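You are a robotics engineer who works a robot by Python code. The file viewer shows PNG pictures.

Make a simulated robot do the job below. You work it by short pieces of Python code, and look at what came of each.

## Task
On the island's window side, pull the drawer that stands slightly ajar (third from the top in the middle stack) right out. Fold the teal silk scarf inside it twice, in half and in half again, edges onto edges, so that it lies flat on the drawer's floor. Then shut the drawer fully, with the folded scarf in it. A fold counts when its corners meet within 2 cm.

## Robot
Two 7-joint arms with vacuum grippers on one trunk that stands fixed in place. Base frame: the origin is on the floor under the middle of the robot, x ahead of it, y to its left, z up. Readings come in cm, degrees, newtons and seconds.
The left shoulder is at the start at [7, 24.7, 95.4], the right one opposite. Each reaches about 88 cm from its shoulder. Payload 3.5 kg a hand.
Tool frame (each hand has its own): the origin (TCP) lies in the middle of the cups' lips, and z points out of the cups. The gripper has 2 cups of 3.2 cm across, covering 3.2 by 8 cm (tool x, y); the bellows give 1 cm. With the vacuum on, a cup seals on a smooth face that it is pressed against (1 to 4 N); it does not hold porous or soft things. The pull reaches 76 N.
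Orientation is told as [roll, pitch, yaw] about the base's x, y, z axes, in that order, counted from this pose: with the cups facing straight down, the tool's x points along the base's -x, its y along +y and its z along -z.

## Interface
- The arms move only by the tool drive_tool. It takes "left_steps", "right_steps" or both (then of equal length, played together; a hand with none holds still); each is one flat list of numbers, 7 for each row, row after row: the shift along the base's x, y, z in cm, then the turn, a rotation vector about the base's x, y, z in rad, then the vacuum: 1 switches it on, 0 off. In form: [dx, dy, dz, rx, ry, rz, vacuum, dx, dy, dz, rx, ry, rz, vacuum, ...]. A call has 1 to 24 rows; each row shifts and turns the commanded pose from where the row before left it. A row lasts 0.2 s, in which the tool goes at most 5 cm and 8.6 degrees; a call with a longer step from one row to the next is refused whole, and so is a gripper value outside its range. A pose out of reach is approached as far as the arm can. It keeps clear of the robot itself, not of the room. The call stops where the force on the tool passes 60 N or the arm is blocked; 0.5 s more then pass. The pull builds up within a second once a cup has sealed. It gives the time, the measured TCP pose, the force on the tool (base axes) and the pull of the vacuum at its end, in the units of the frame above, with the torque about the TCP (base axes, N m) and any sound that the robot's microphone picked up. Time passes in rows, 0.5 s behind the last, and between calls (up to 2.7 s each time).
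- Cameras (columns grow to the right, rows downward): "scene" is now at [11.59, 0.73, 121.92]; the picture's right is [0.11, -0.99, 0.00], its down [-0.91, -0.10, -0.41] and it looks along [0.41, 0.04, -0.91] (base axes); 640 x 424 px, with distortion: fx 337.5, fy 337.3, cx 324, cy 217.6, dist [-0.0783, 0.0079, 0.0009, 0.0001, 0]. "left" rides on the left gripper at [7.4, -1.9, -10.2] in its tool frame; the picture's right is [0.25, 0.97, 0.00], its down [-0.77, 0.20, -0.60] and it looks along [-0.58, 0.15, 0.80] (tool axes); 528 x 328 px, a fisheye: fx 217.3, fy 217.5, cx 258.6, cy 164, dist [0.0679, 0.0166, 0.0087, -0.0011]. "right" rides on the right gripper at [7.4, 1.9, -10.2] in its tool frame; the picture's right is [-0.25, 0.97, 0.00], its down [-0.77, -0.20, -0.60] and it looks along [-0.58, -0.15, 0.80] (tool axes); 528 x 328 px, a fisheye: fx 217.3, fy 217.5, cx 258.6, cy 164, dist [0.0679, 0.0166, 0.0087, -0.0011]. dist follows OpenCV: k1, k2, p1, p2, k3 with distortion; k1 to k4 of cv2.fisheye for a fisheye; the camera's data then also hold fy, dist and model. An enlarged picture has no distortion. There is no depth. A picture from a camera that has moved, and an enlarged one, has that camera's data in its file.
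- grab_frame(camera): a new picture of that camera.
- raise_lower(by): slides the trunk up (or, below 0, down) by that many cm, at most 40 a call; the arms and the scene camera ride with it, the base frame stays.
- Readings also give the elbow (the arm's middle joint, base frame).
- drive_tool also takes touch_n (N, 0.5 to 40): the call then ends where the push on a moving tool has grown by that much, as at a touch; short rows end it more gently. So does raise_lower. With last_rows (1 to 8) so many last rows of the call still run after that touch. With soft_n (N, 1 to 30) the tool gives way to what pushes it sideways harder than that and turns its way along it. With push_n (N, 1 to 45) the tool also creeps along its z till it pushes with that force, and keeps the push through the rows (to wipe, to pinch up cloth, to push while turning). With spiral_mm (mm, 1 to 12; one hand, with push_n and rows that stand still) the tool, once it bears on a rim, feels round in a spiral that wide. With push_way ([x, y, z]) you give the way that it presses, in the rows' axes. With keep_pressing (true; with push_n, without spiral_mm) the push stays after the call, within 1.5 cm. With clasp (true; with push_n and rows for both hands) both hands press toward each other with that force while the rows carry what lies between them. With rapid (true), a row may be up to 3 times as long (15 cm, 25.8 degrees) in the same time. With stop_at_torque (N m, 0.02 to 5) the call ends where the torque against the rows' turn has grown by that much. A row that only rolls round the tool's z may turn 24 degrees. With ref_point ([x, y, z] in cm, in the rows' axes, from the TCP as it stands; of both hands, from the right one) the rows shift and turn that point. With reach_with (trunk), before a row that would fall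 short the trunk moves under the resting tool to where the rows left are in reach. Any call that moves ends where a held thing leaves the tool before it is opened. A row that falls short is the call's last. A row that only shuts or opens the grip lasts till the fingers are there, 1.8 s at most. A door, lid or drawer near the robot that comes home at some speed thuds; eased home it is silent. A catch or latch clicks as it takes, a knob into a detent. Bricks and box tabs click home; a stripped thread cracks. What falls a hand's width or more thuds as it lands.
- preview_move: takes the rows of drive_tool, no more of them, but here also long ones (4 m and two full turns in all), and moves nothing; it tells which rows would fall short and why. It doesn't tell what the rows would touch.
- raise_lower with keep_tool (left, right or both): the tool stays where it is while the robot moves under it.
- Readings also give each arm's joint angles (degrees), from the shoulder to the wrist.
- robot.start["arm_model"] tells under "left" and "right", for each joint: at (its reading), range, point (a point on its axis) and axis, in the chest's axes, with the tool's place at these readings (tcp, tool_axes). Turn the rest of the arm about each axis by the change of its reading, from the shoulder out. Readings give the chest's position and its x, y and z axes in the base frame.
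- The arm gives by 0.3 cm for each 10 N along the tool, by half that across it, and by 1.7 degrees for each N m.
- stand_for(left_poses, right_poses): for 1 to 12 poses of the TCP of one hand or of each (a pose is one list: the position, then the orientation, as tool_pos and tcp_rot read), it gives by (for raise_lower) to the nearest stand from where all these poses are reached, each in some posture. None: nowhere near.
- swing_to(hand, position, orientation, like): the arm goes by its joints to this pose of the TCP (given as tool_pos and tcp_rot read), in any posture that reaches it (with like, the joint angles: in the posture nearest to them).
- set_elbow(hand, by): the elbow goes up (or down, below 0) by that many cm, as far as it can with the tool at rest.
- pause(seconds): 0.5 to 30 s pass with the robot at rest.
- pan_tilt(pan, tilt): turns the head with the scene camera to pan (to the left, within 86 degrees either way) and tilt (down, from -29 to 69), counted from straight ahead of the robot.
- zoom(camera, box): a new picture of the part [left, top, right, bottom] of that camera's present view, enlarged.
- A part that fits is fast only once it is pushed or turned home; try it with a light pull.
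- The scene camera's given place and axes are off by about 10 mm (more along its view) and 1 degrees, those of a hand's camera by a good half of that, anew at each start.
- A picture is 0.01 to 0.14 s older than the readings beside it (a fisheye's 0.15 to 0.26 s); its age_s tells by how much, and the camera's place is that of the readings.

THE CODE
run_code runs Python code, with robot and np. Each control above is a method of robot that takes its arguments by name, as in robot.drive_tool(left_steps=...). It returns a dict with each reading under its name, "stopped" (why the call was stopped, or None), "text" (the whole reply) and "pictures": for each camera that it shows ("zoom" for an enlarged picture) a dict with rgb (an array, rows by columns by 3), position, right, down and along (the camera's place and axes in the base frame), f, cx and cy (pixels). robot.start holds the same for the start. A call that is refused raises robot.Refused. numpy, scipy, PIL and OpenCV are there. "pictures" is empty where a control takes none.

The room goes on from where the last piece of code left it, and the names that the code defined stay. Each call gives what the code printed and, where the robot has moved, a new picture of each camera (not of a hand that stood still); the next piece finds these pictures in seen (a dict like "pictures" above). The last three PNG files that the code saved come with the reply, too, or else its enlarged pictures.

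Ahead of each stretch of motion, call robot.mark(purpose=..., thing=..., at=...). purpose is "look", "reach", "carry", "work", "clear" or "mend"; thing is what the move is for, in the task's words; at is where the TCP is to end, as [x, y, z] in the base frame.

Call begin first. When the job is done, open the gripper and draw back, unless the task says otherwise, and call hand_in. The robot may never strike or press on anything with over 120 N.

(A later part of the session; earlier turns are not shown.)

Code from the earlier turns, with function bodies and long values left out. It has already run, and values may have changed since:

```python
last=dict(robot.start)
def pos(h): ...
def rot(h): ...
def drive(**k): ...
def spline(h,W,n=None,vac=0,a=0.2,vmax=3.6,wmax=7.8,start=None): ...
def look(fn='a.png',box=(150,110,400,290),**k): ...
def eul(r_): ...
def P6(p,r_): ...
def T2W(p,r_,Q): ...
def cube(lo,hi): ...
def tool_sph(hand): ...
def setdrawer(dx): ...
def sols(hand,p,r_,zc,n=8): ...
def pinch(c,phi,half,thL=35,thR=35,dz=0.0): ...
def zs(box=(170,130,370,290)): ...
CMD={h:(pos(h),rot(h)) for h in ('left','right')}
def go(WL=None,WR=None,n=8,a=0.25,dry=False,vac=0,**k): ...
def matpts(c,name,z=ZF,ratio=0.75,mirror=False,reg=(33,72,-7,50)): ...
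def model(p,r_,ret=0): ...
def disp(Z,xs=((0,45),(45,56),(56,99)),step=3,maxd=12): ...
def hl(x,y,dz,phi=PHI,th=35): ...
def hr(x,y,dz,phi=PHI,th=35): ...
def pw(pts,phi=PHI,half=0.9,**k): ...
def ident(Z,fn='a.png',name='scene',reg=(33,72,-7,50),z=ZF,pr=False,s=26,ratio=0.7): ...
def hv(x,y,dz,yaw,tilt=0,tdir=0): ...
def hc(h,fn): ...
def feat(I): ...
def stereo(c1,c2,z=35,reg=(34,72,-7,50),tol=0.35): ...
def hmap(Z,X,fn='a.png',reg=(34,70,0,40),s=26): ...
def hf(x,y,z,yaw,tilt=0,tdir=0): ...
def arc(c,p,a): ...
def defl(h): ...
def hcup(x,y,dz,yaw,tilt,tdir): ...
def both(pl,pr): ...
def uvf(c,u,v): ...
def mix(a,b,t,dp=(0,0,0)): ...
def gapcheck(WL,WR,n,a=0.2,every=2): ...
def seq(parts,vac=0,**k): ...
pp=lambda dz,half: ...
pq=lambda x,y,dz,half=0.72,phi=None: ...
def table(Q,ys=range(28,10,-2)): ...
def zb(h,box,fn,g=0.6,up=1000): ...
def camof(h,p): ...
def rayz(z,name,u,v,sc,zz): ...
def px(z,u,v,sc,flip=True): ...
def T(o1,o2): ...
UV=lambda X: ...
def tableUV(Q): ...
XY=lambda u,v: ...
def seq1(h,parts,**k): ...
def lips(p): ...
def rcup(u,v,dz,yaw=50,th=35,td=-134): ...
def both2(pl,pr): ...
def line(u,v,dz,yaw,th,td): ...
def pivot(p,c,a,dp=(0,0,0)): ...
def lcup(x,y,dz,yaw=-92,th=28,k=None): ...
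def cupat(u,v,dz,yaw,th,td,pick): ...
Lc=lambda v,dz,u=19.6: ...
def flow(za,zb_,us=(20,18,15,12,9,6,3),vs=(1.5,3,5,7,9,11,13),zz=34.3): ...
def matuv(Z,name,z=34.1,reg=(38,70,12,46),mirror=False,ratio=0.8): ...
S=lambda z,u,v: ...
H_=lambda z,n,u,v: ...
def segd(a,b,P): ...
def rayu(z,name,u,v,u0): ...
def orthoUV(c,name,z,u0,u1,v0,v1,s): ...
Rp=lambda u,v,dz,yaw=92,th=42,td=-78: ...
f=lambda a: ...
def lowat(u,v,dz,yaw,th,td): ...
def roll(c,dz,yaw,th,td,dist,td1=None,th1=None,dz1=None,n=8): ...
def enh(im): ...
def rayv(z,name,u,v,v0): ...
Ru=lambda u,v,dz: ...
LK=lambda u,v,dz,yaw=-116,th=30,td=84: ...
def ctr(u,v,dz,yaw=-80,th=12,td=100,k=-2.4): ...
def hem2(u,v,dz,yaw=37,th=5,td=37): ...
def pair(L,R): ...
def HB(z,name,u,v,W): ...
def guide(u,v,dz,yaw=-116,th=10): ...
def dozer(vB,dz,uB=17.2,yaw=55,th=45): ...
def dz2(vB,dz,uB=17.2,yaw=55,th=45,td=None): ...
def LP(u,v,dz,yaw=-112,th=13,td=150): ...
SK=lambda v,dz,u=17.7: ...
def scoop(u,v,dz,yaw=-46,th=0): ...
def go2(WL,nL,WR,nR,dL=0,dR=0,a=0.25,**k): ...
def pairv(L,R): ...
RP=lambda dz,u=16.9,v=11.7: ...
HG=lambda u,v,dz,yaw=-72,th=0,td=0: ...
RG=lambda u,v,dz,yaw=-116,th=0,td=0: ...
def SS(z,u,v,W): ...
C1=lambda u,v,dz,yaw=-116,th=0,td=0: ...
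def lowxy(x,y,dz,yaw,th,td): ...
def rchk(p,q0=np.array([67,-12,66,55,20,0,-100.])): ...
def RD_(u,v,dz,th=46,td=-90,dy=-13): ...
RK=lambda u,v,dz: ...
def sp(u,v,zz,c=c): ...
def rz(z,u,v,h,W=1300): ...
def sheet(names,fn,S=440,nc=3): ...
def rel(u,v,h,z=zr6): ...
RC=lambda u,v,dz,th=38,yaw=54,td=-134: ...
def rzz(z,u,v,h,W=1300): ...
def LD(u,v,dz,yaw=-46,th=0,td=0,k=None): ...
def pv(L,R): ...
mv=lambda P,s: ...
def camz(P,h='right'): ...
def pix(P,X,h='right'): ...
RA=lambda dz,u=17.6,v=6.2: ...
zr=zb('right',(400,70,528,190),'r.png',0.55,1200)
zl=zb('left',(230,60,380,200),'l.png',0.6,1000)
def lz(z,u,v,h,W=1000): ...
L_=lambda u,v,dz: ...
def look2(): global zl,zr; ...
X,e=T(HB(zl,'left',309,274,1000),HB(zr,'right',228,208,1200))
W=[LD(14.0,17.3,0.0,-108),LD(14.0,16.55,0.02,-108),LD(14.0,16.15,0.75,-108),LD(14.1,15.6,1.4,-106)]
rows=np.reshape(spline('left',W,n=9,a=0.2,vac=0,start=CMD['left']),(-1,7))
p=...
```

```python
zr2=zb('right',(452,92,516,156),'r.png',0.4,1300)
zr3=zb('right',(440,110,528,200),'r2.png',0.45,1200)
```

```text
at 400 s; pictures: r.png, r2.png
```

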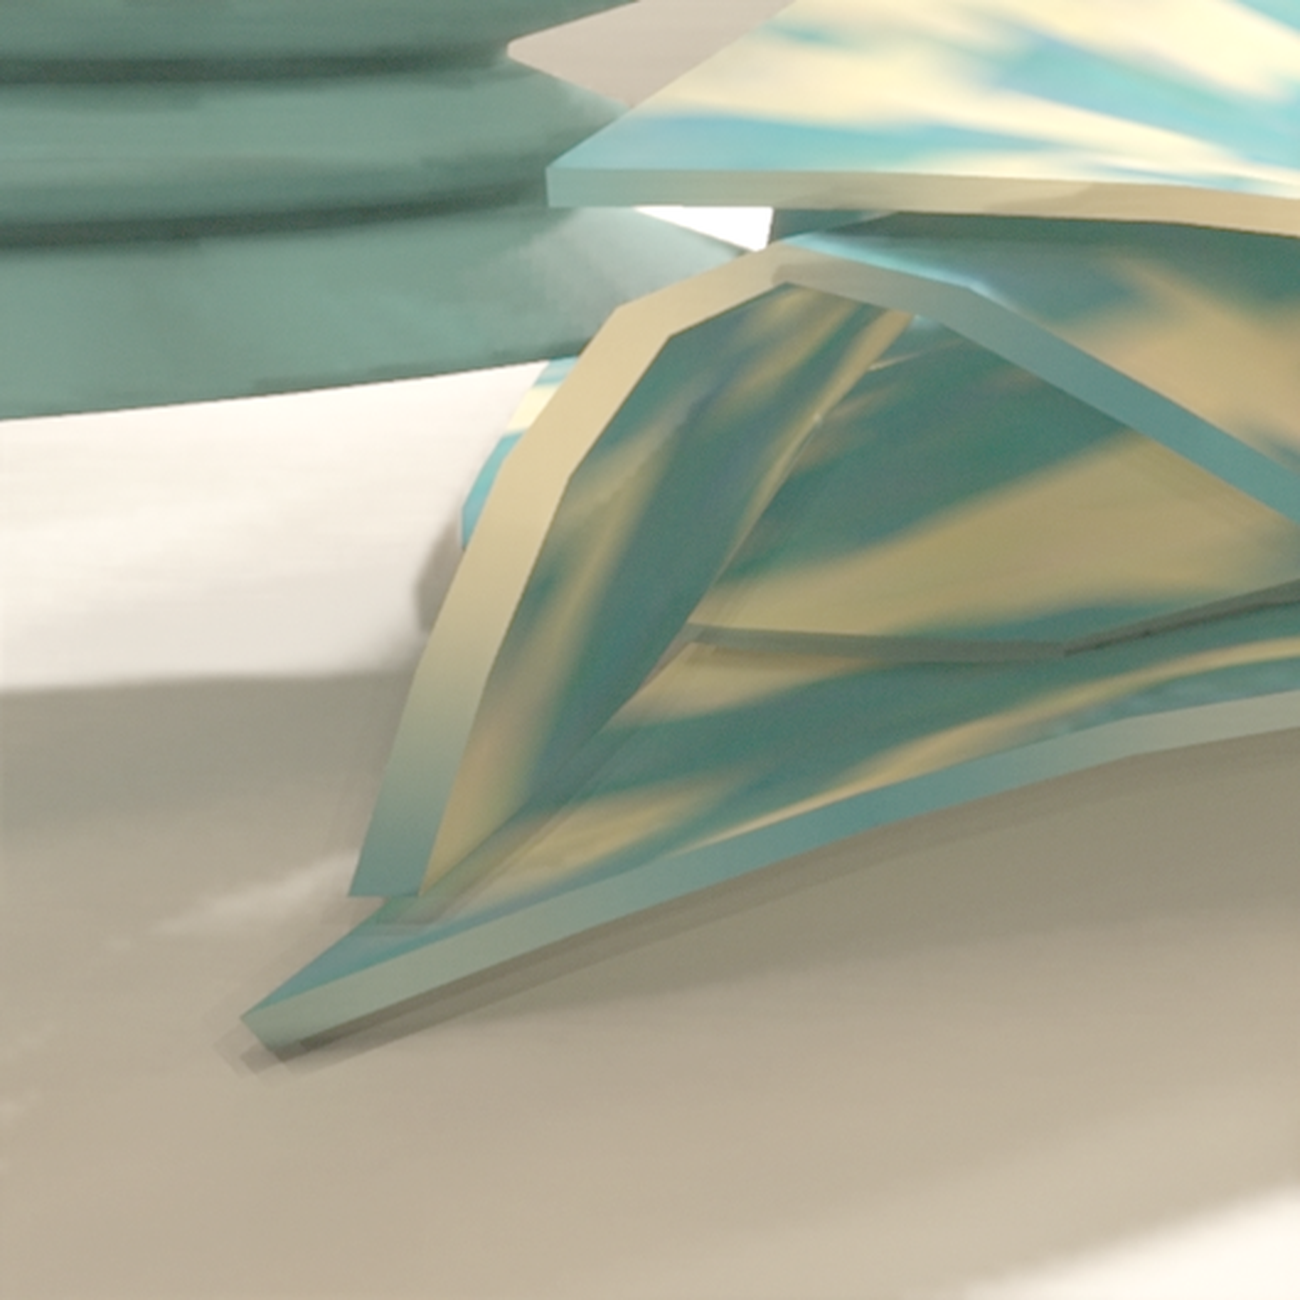

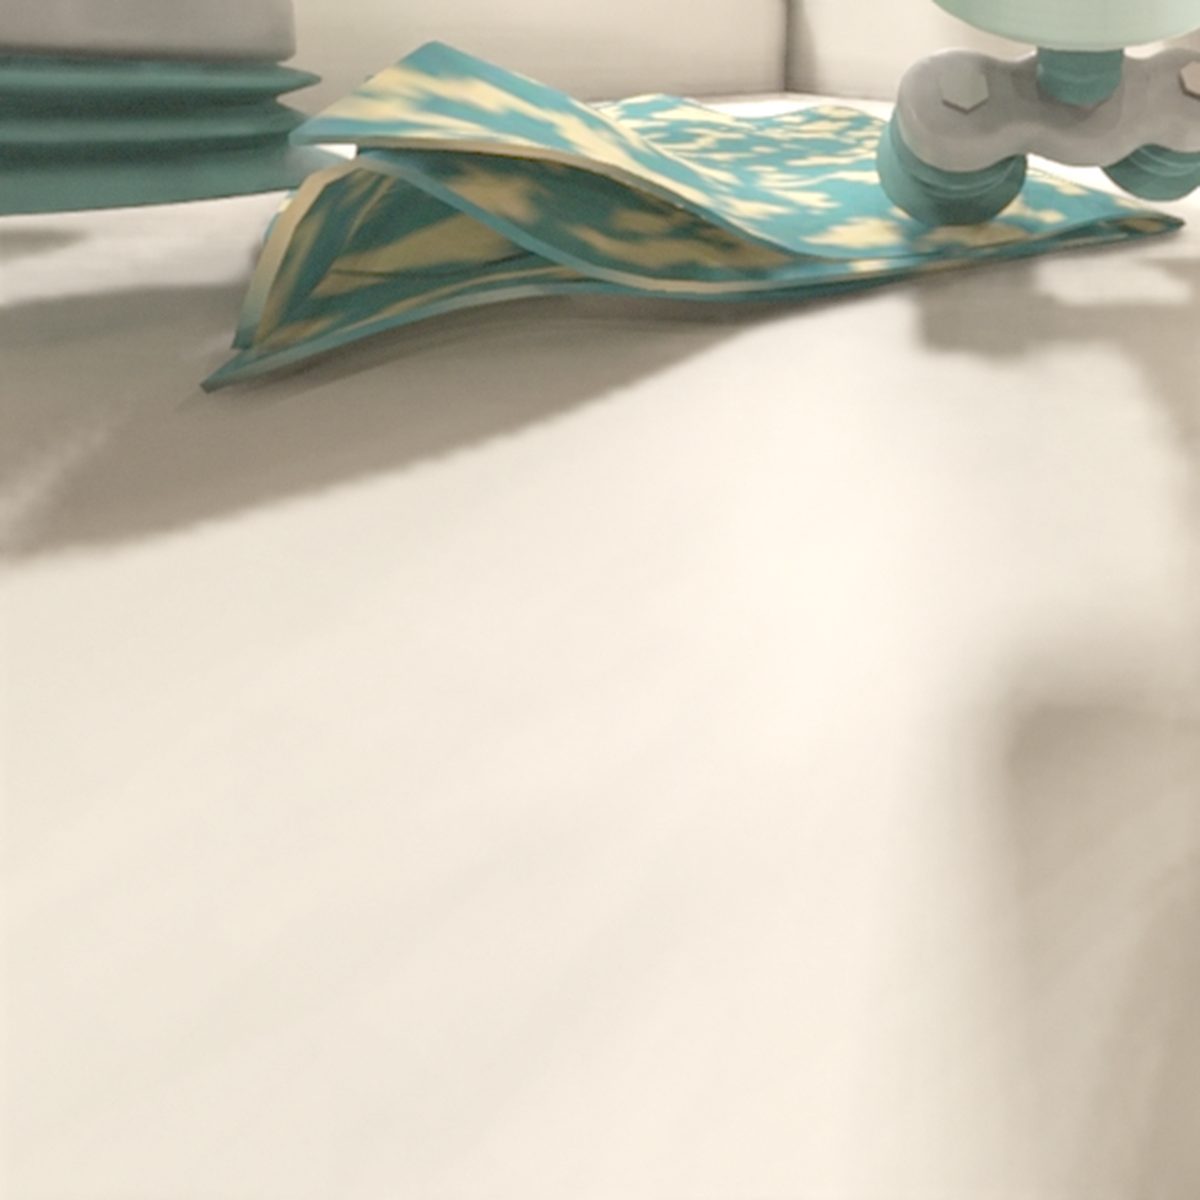

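```python
W=[LD(14.55,14.95,1.6,-92)]
pair(W[-1],CMD['right'])
robot.mark(purpose='mend',thing='teal silk scarf',at=list(map(float,W[-1][0])))
r=go(W,None,n=4,a=0.25)
zr2=zb('right',(430,95,510,175),'r.png',0.4,1300); zl=zb('left',(250,70,400,210),'l.png',0.6,1000)
print([UV(pos('left')+rot('left').apply([0,k,0])) for k in (2.4,-2.4)])
```

```text
gap 5.7 (30, 27) L (8.2, 'front', 17) [  87.   18.   55.   96.   55.    7. -105.] 0.0 R (3.5, 'wallR', 10) [  69.  -11.   59.   37.   11.  -24. -125.] 0.0
t 401.4 stopped None chest [-0.02, 0.01, 80.7] []
  left [46.75, 13.26, 34.85] [0.3, -0.2, -92.1] F [-0.2, 0.4, 0.0] T [0.0, 0.0, 0.01] pull 0.0 q [86.7, 18.1, 54.5, 96.1, 53.7, 6.9, -105.3] el [41.76, 33.38, 77.05]
[array([14.5, 15. ,  1.6]), array([11. , 18.4,  1.5])]
at 402 s; pictures: scene, left, r.png, l.png
```

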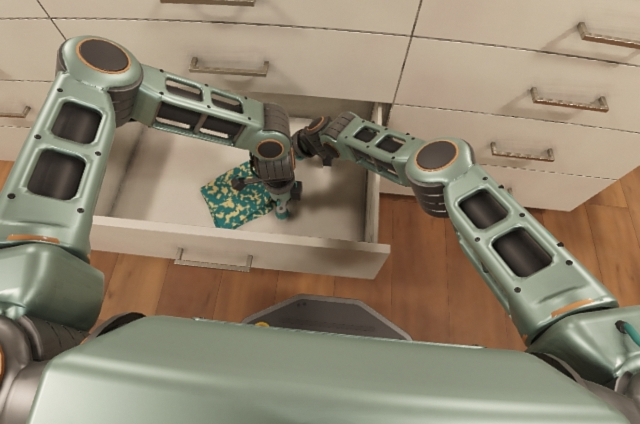

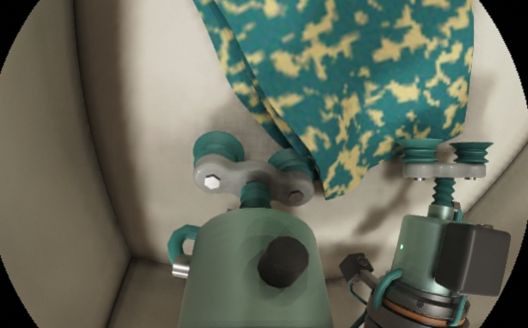

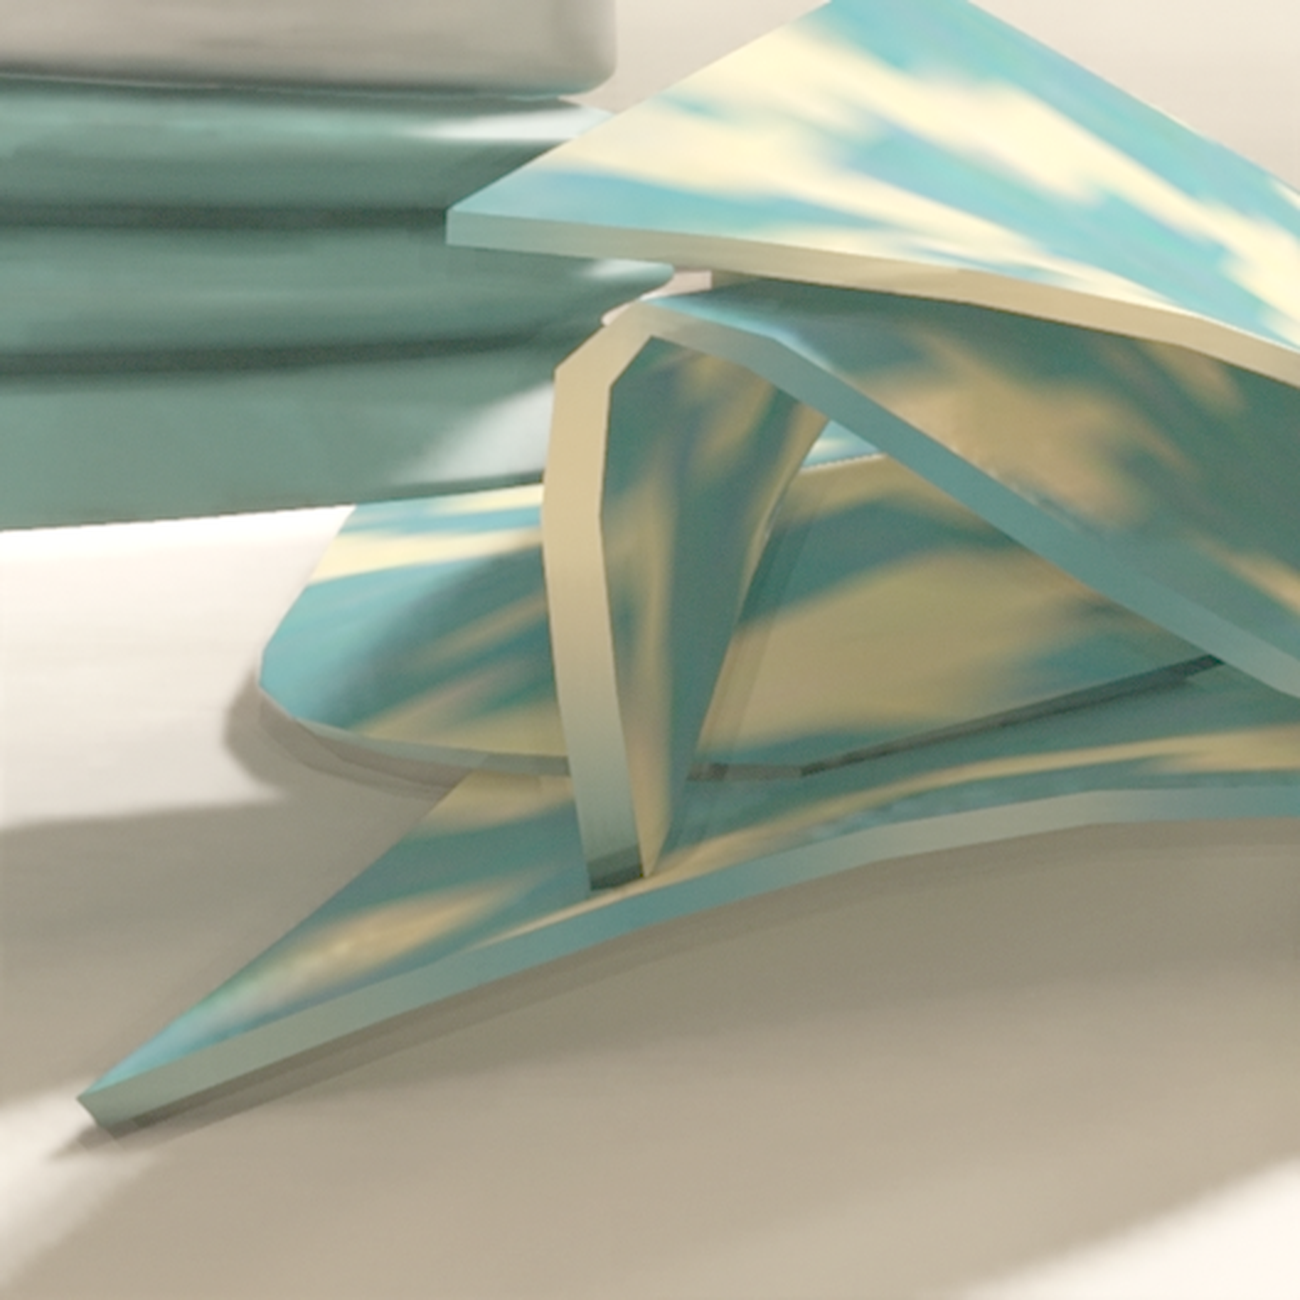

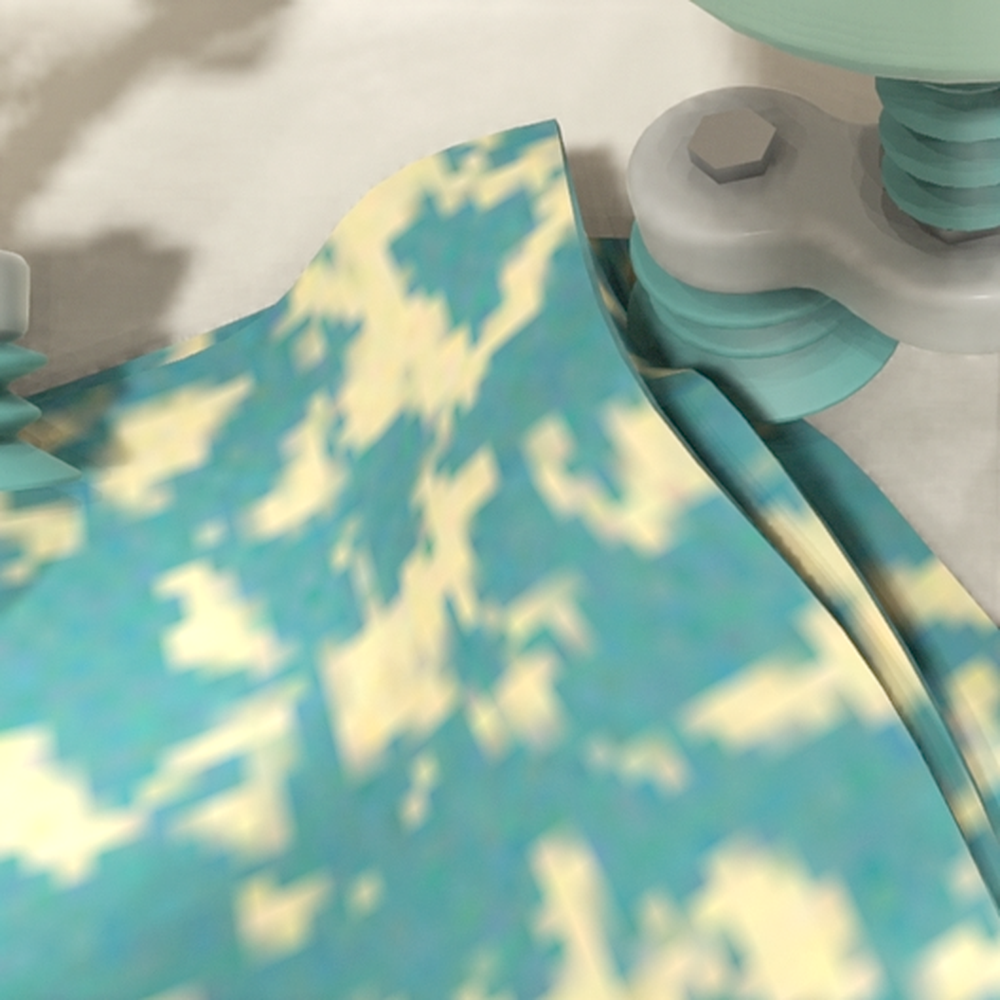

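```python
print('BL tip',[rzz(zr2,803,773,h) for h in (0.3,0.45,0.6)],'TL tip',rzz(zr2,97,1115,0.0),'ridge',[rzz(zr2,870,460,h) for h in (0.8,1.1,1.4)],'hem',[rzz(zr2,*p,0.15) for p in [(262,680),(310,725),(470,760)]])
W=[LD(14.6,15.05,0.35,-92)]
robot.mark(purpose='mend',thing='teal silk scarf',at=list(map(float,W[-1][0])))
r=go(W,None,n=4,a=0.3)
zr2=zb('right',(430,95,510,175),'r.png',0.4,1300); zl=zb('left',(250,70,400,210),'l.png',0.6,1000)
print([UV(pos('left')+rot('left').apply([0,k,0])) for k in (2.4,-2.4)])
```

```text
BL tip [[15.79, 13.35], [16.26, 13.31], [16.72, 13.26]] TL tip [17.29, 14.6] ridge [[11.22, 13.5], [12.78, 13.37], [14.34, 13.25]] hem [[12.72, 15.28], [13.62, 14.97], [14.48, 14.41]]
t 402.6 stopped None chest [-0.22, 0.05, 80.2] []
  left [46.6, 13.2, 33.57] [0.2, -0.1, -92.3] F [-0.5, -0.2, 0.4] T [-0.04, -0.01, 0.05] pull 0.0 q [85.6, 17.8, 54.6, 95.1, 53.4, 7.4, -106.0] el [41.6, 33.23, 75.82]
[array([14.4, 15.2,  0.3]), array([11. , 18.5,  0.3])]
at 403 s; pictures: scene, left, r.png, l.png
```

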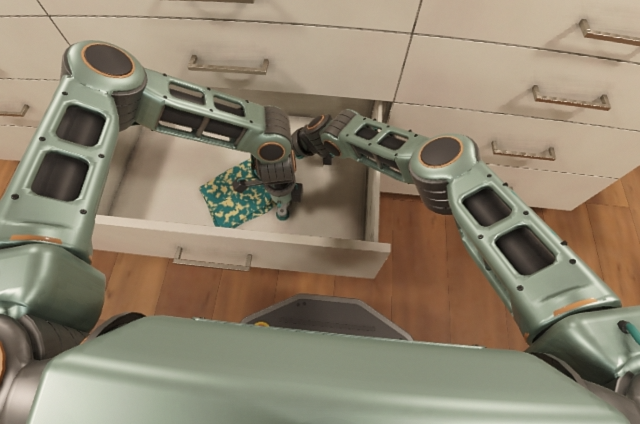

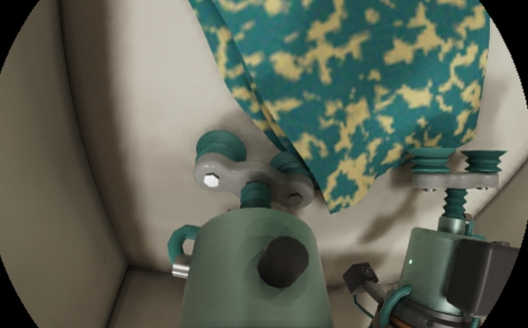

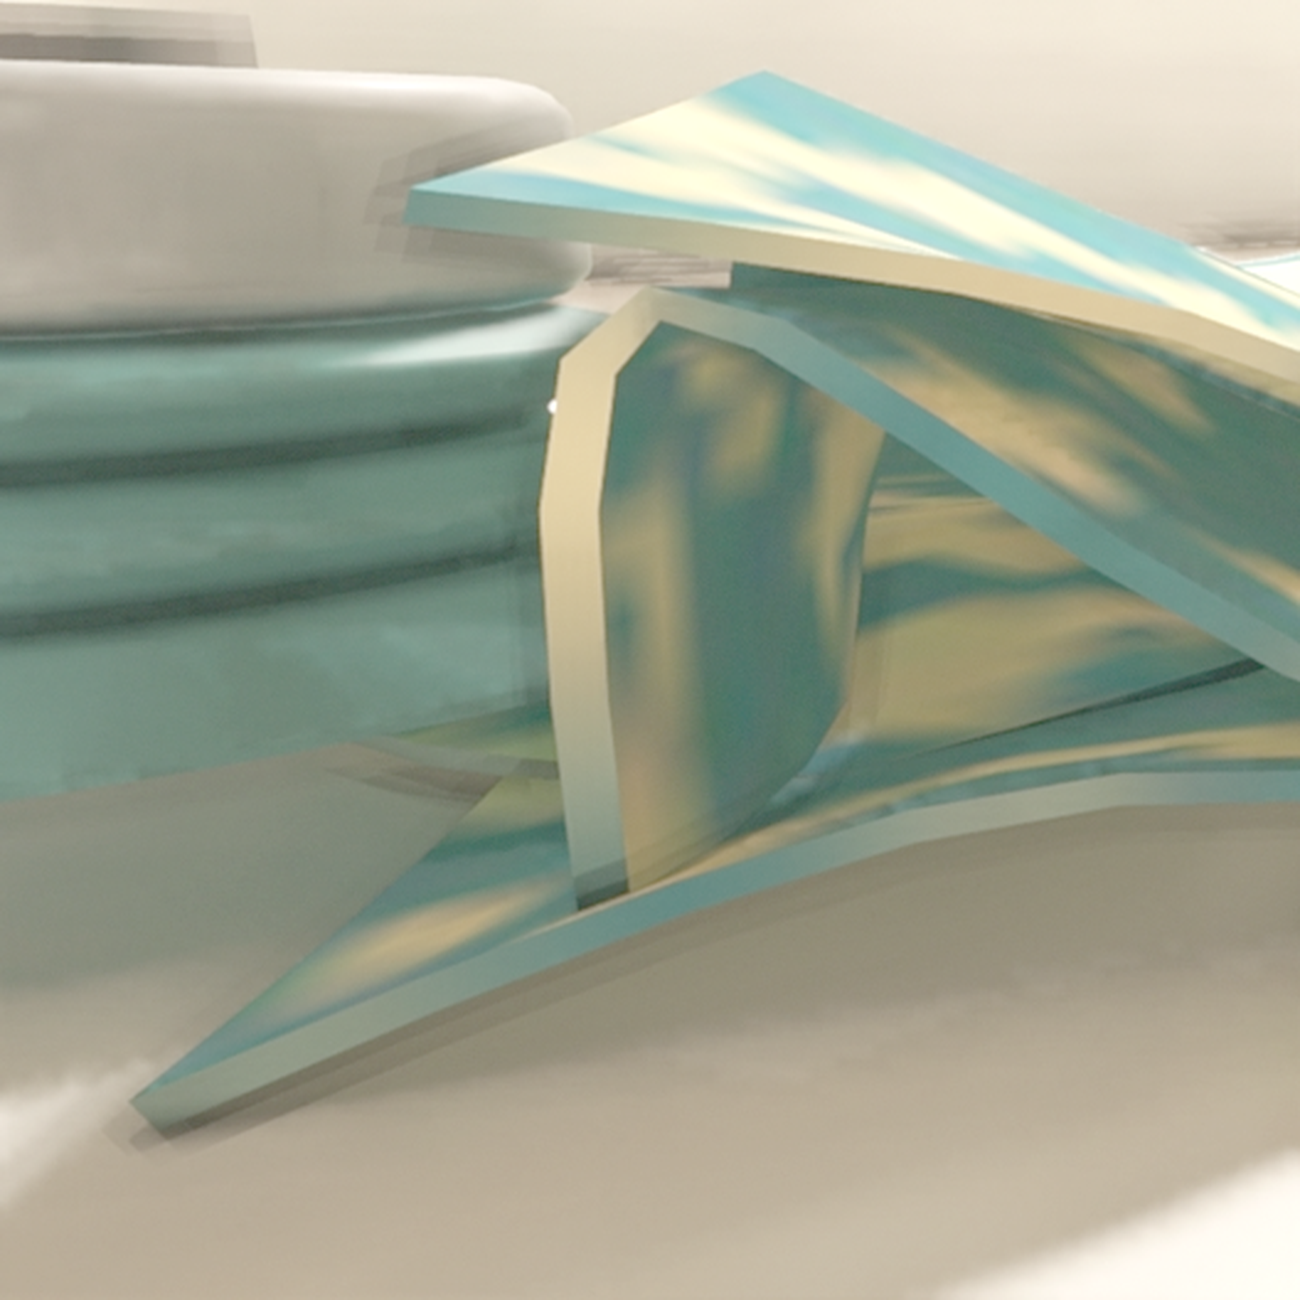

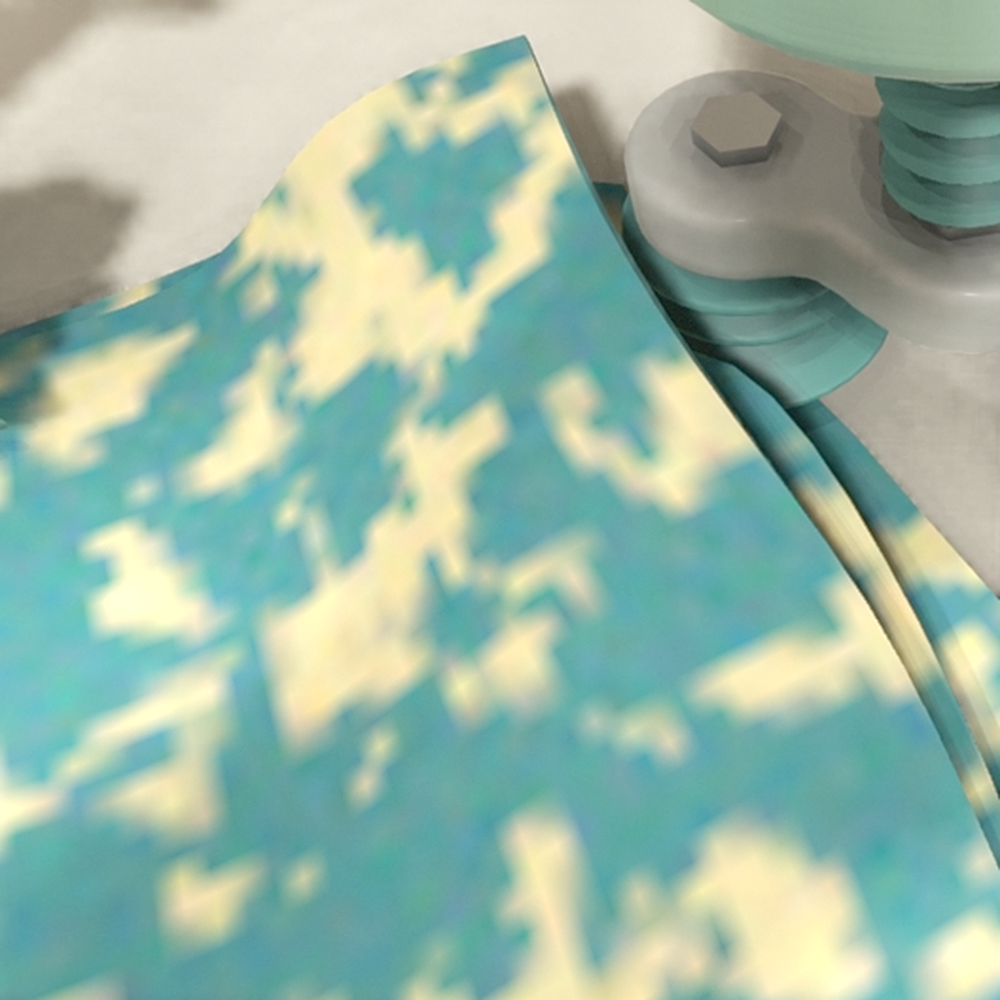

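```python
W=[LD(14.6,15.1,-0.25,-92),LD(14.95,16.1,-0.3,-92)]
robot.mark(purpose='mend',thing='teal silk scarf',at=list(map(float,W[-1][0])))
rows=list(spline('left',[W[0]],n=2,a=0.3,vac=0,start=CMD['left']))+list(spline('left',[W[1]],n=2,a=0.3,vac=0,start=W[0]))
r=drive(left_steps=rows); CMD['left']=W[1]
zr2=zb('right',(430,90,515,175),'r.png',0.4,1300); zl=zb('left',(250,70,400,210),'l.png',0.6,1000)
print([UV(pos('left')+rot('left').apply([0,k,0])) for k in (2.4,-2.4)],last['right_force'])
```

```text
t 403.8 stopped None chest [-0.23, 0.05, 80.2] []
  left [46.09, 12.11, 33.12] [0.2, -0.1, -92.2] F [0.8, 0.4, 1.9] T [0.02, 0.02, -0.03] pull 0.1 q [84.9, 16.4, 54.5, 95.0, 53.3, 8.0, -104.7] el [41.52, 32.41, 75.16]
[array([14.9, 16.3, -0.2]), array([11.4, 19.7, -0.2])] [0.4, 0.4, 4.0]
at 404 s; pictures: scene, left, r.png, l.png
```

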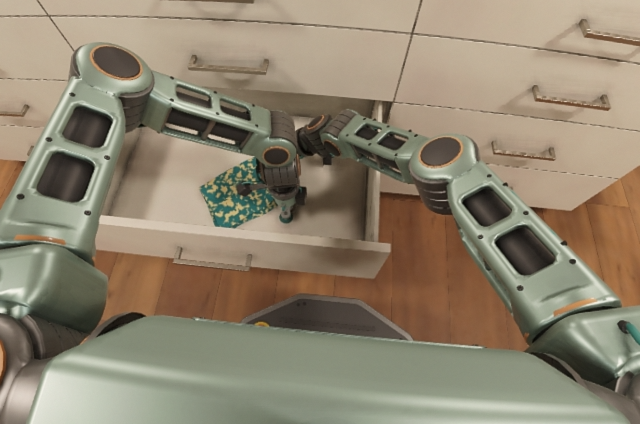

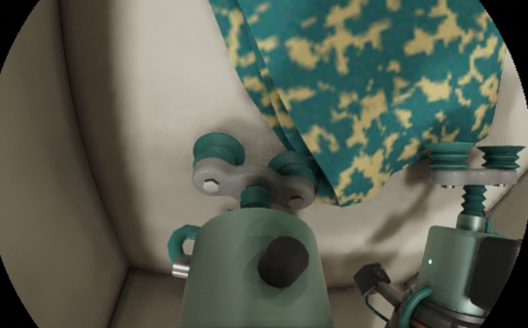

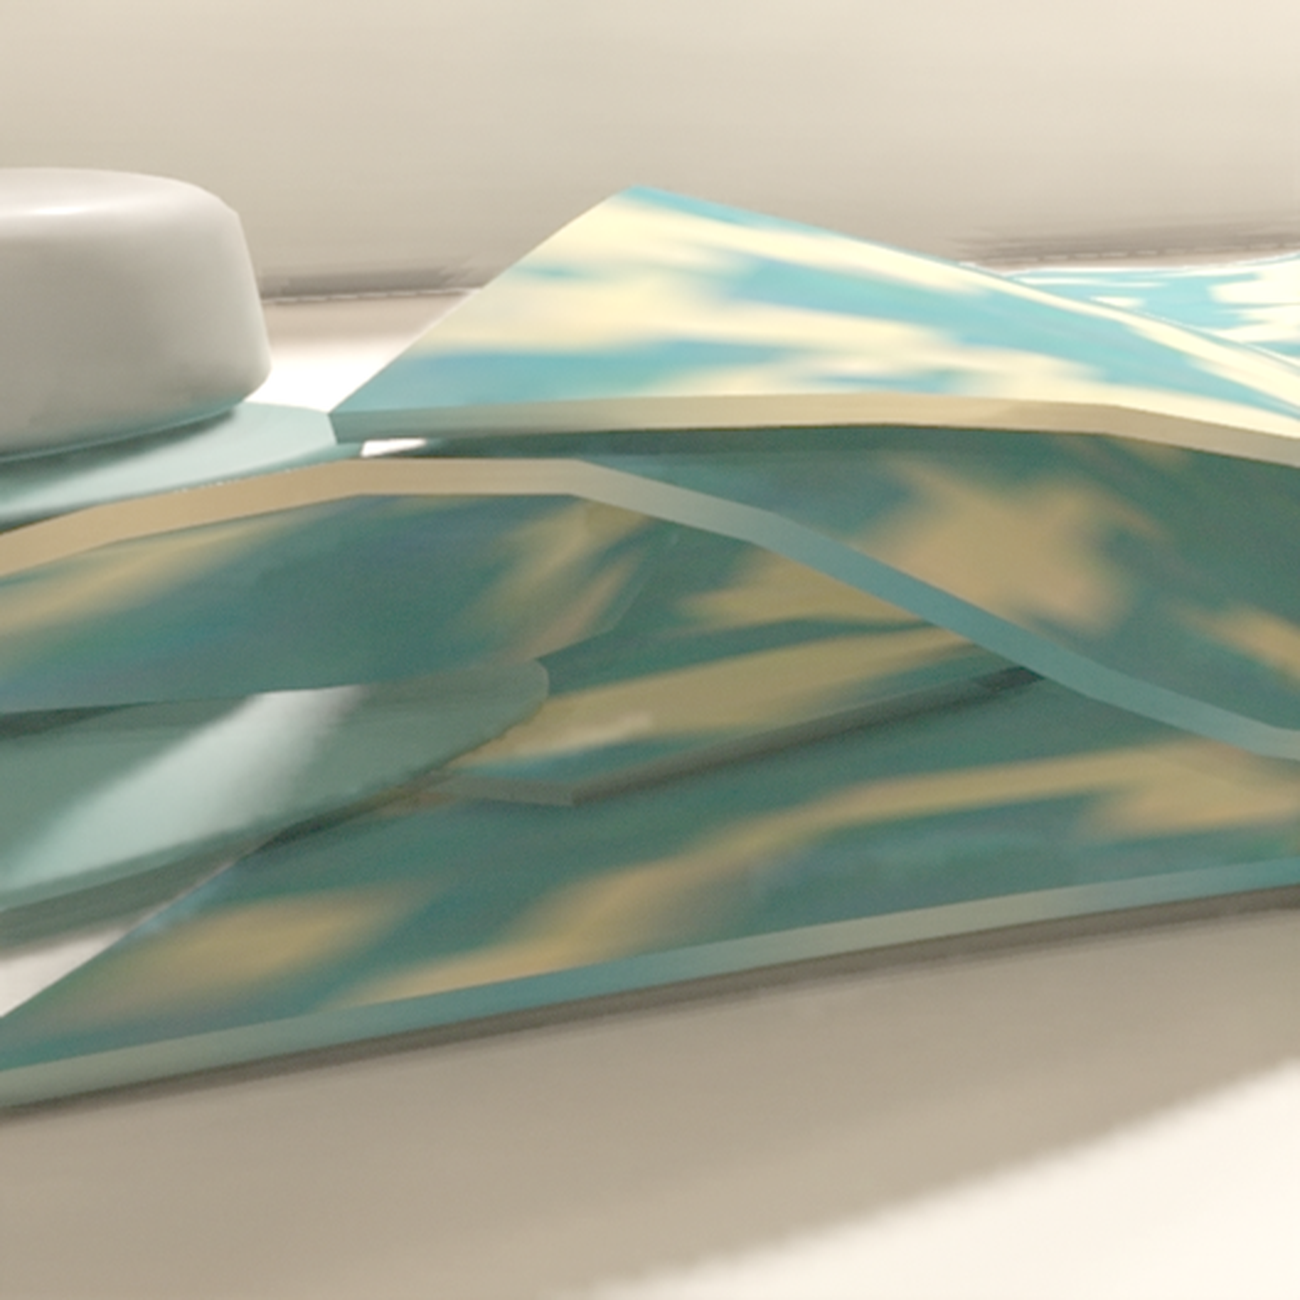

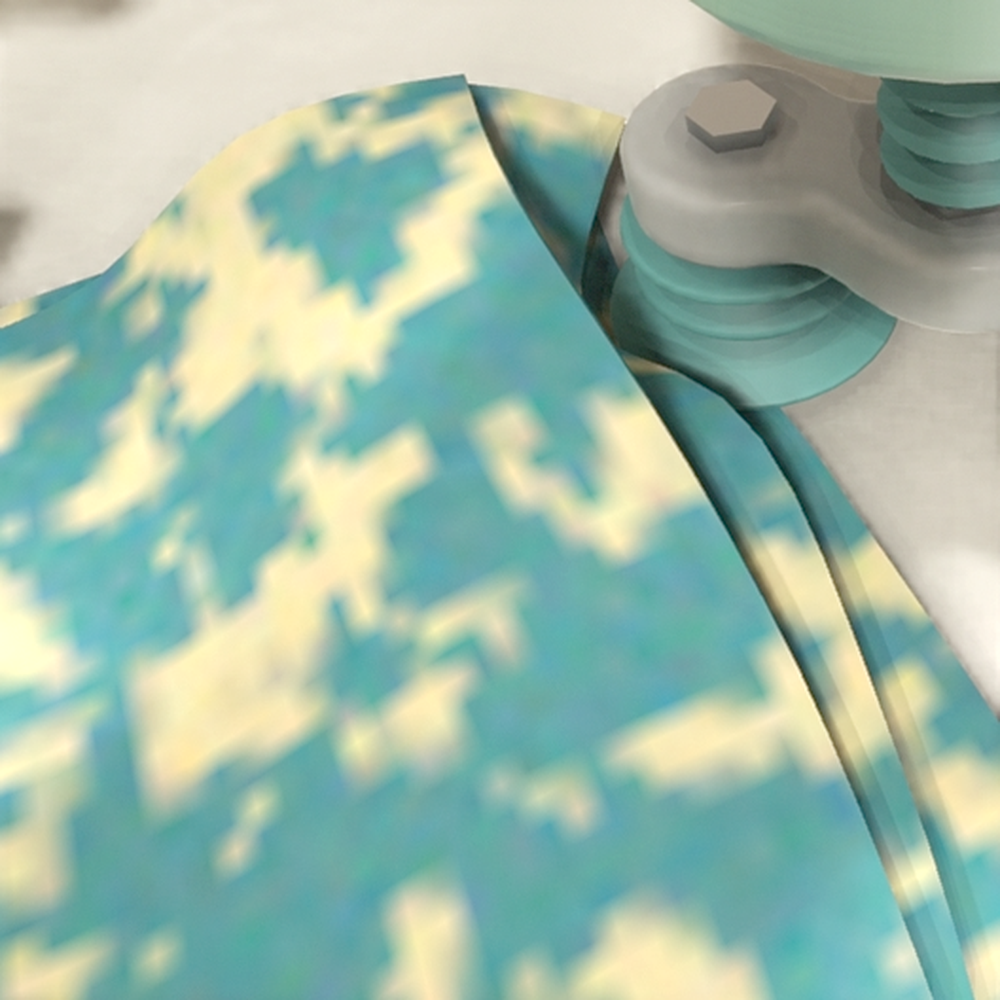

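```python
print('BL tip',[rzz(zr2,572,795,h) for h in (0.1,0.2,0.3)],'hem',[rzz(zr2,440,785,h) for h in (0.1,0.2)],'side',[rzz(zr2,1040,675,h) for h in (0.2,0.4,0.6)])
print('TL side',[rzz(zr2,*p,0.05) for p in [(5,1085),(600,980),(1290,870)]],'TL hem',[rzz(zr2,*p,0.1) for p in [(3,1015),(130,930),(270,845)]])
zr3=zb('right',(470,85,528,143),'r.png',0.4,1300)
```

```text
BL tip [[15.56, 14.17], [15.86, 14.12], [16.16, 14.07]] hem [[15.15, 14.58], [15.46, 14.51]] side [[15.01, 12.78], [15.65, 12.76], [16.29, 12.73]]
TL side [[17.44, 14.91], [17.58, 13.79], [17.94, 11.94]] TL hem [[16.97, 15.04], [16.35, 14.98], [15.63, 14.87]]
at 404 s; pictures: r.png
```

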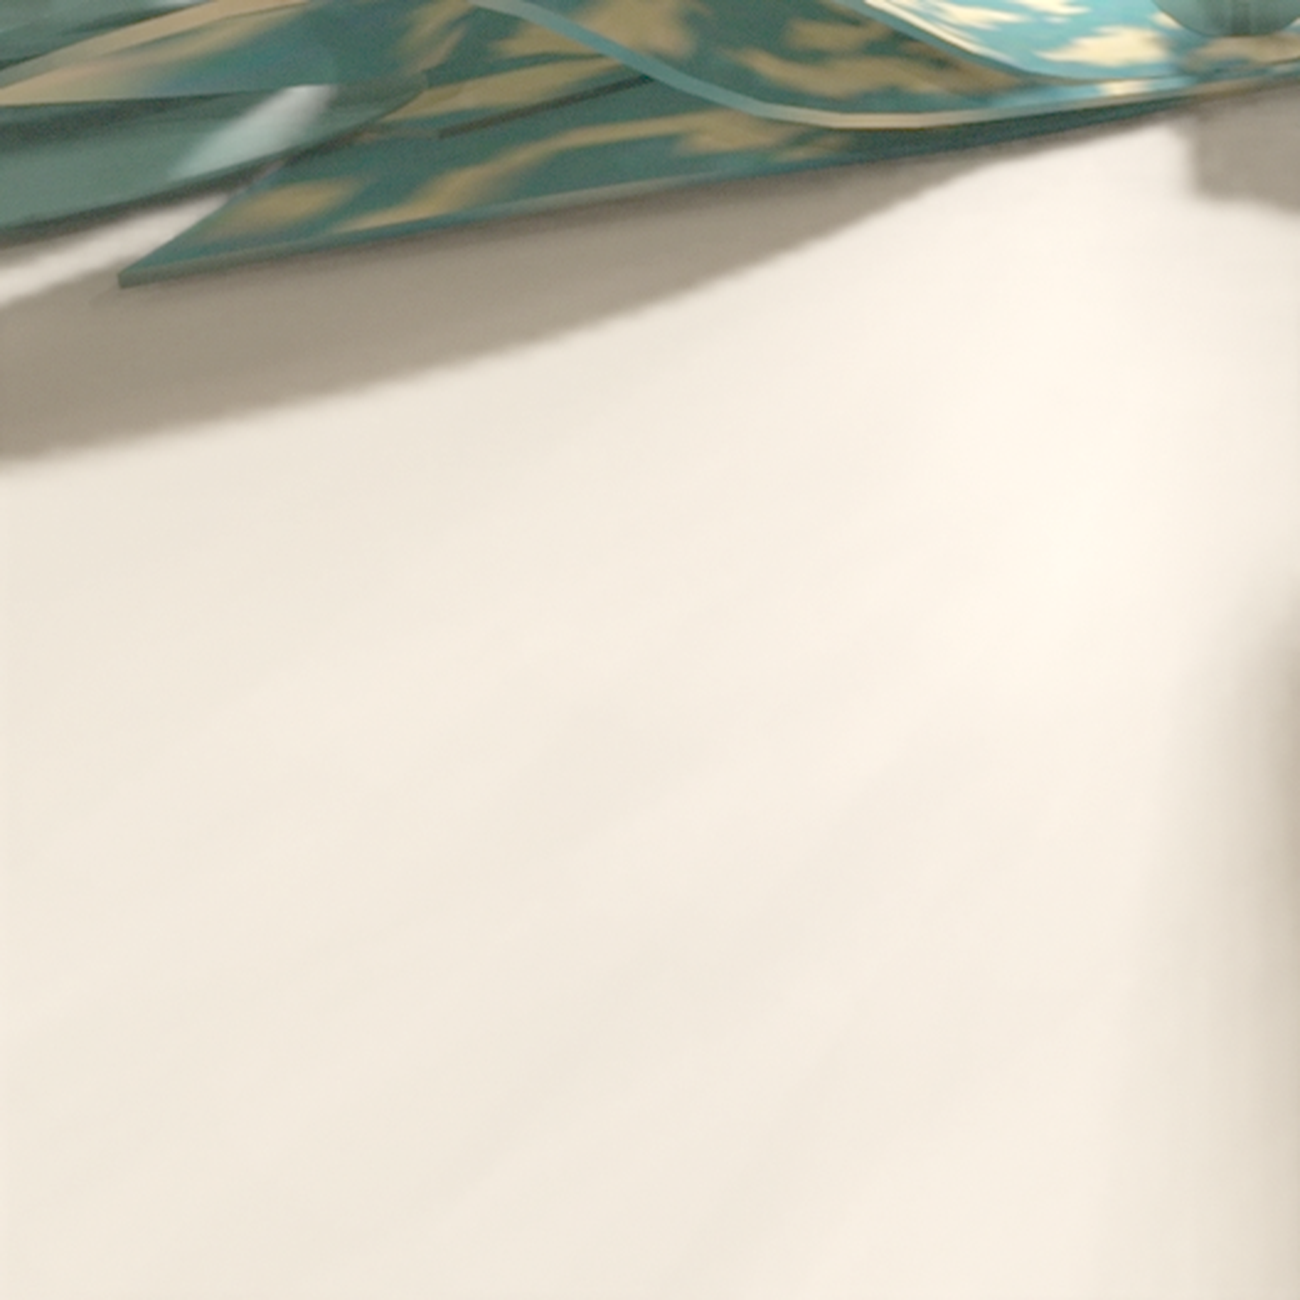

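```python
W=[LD(14.95,15.95,0.4,-92),LD(15.1,15.5,1.3,-88),LD(15.5,14.7,2.4,-77)]
pair(W[-1],CMD['right'])
robot.mark(purpose='mend',thing='teal silk scarf',at=list(map(float,W[-1][0])))
r=go(W,None,n=7,a=0.25)
zr2=zb('right',(420,95,515,190),'r.png',0.4,1300); zl=zb('left',(250,70,400,210),'l.png',0.6,1000)
print([UV(pos('left')+rot('left').apply([0,k,0])) for k in (2.4,-2.4)],last['right_force'])
```

```text
gap 4.5 (30, 26) L (7.4, 'front', 9) [ 86.  17.  58.  94.  57.   6. -91.] 0.0 R (3.5, 'wallR', 10) [  69.  -11.   59.   37.   11.  -24. -125.] 0.0
t 405.5 stopped None chest [-0.03, 0.05, 80.5] []
  left [47.58, 12.27, 35.74] [0.0, 0.0, -76.7] F [0.1, 0.1, 0.6] T [0.01, 0.0, -0.01] pull 0.1 q [85.4, 17.7, 59.0, 94.0, 57.9, 6.4, -91.1] el [41.51, 33.03, 76.44]
[array([15.3, 14.7,  2.4]), array([12.8, 18.9,  2.4])] [0.6, 1.3, 3.0]
at 406 s; pictures: scene, left, r.png, l.png
```

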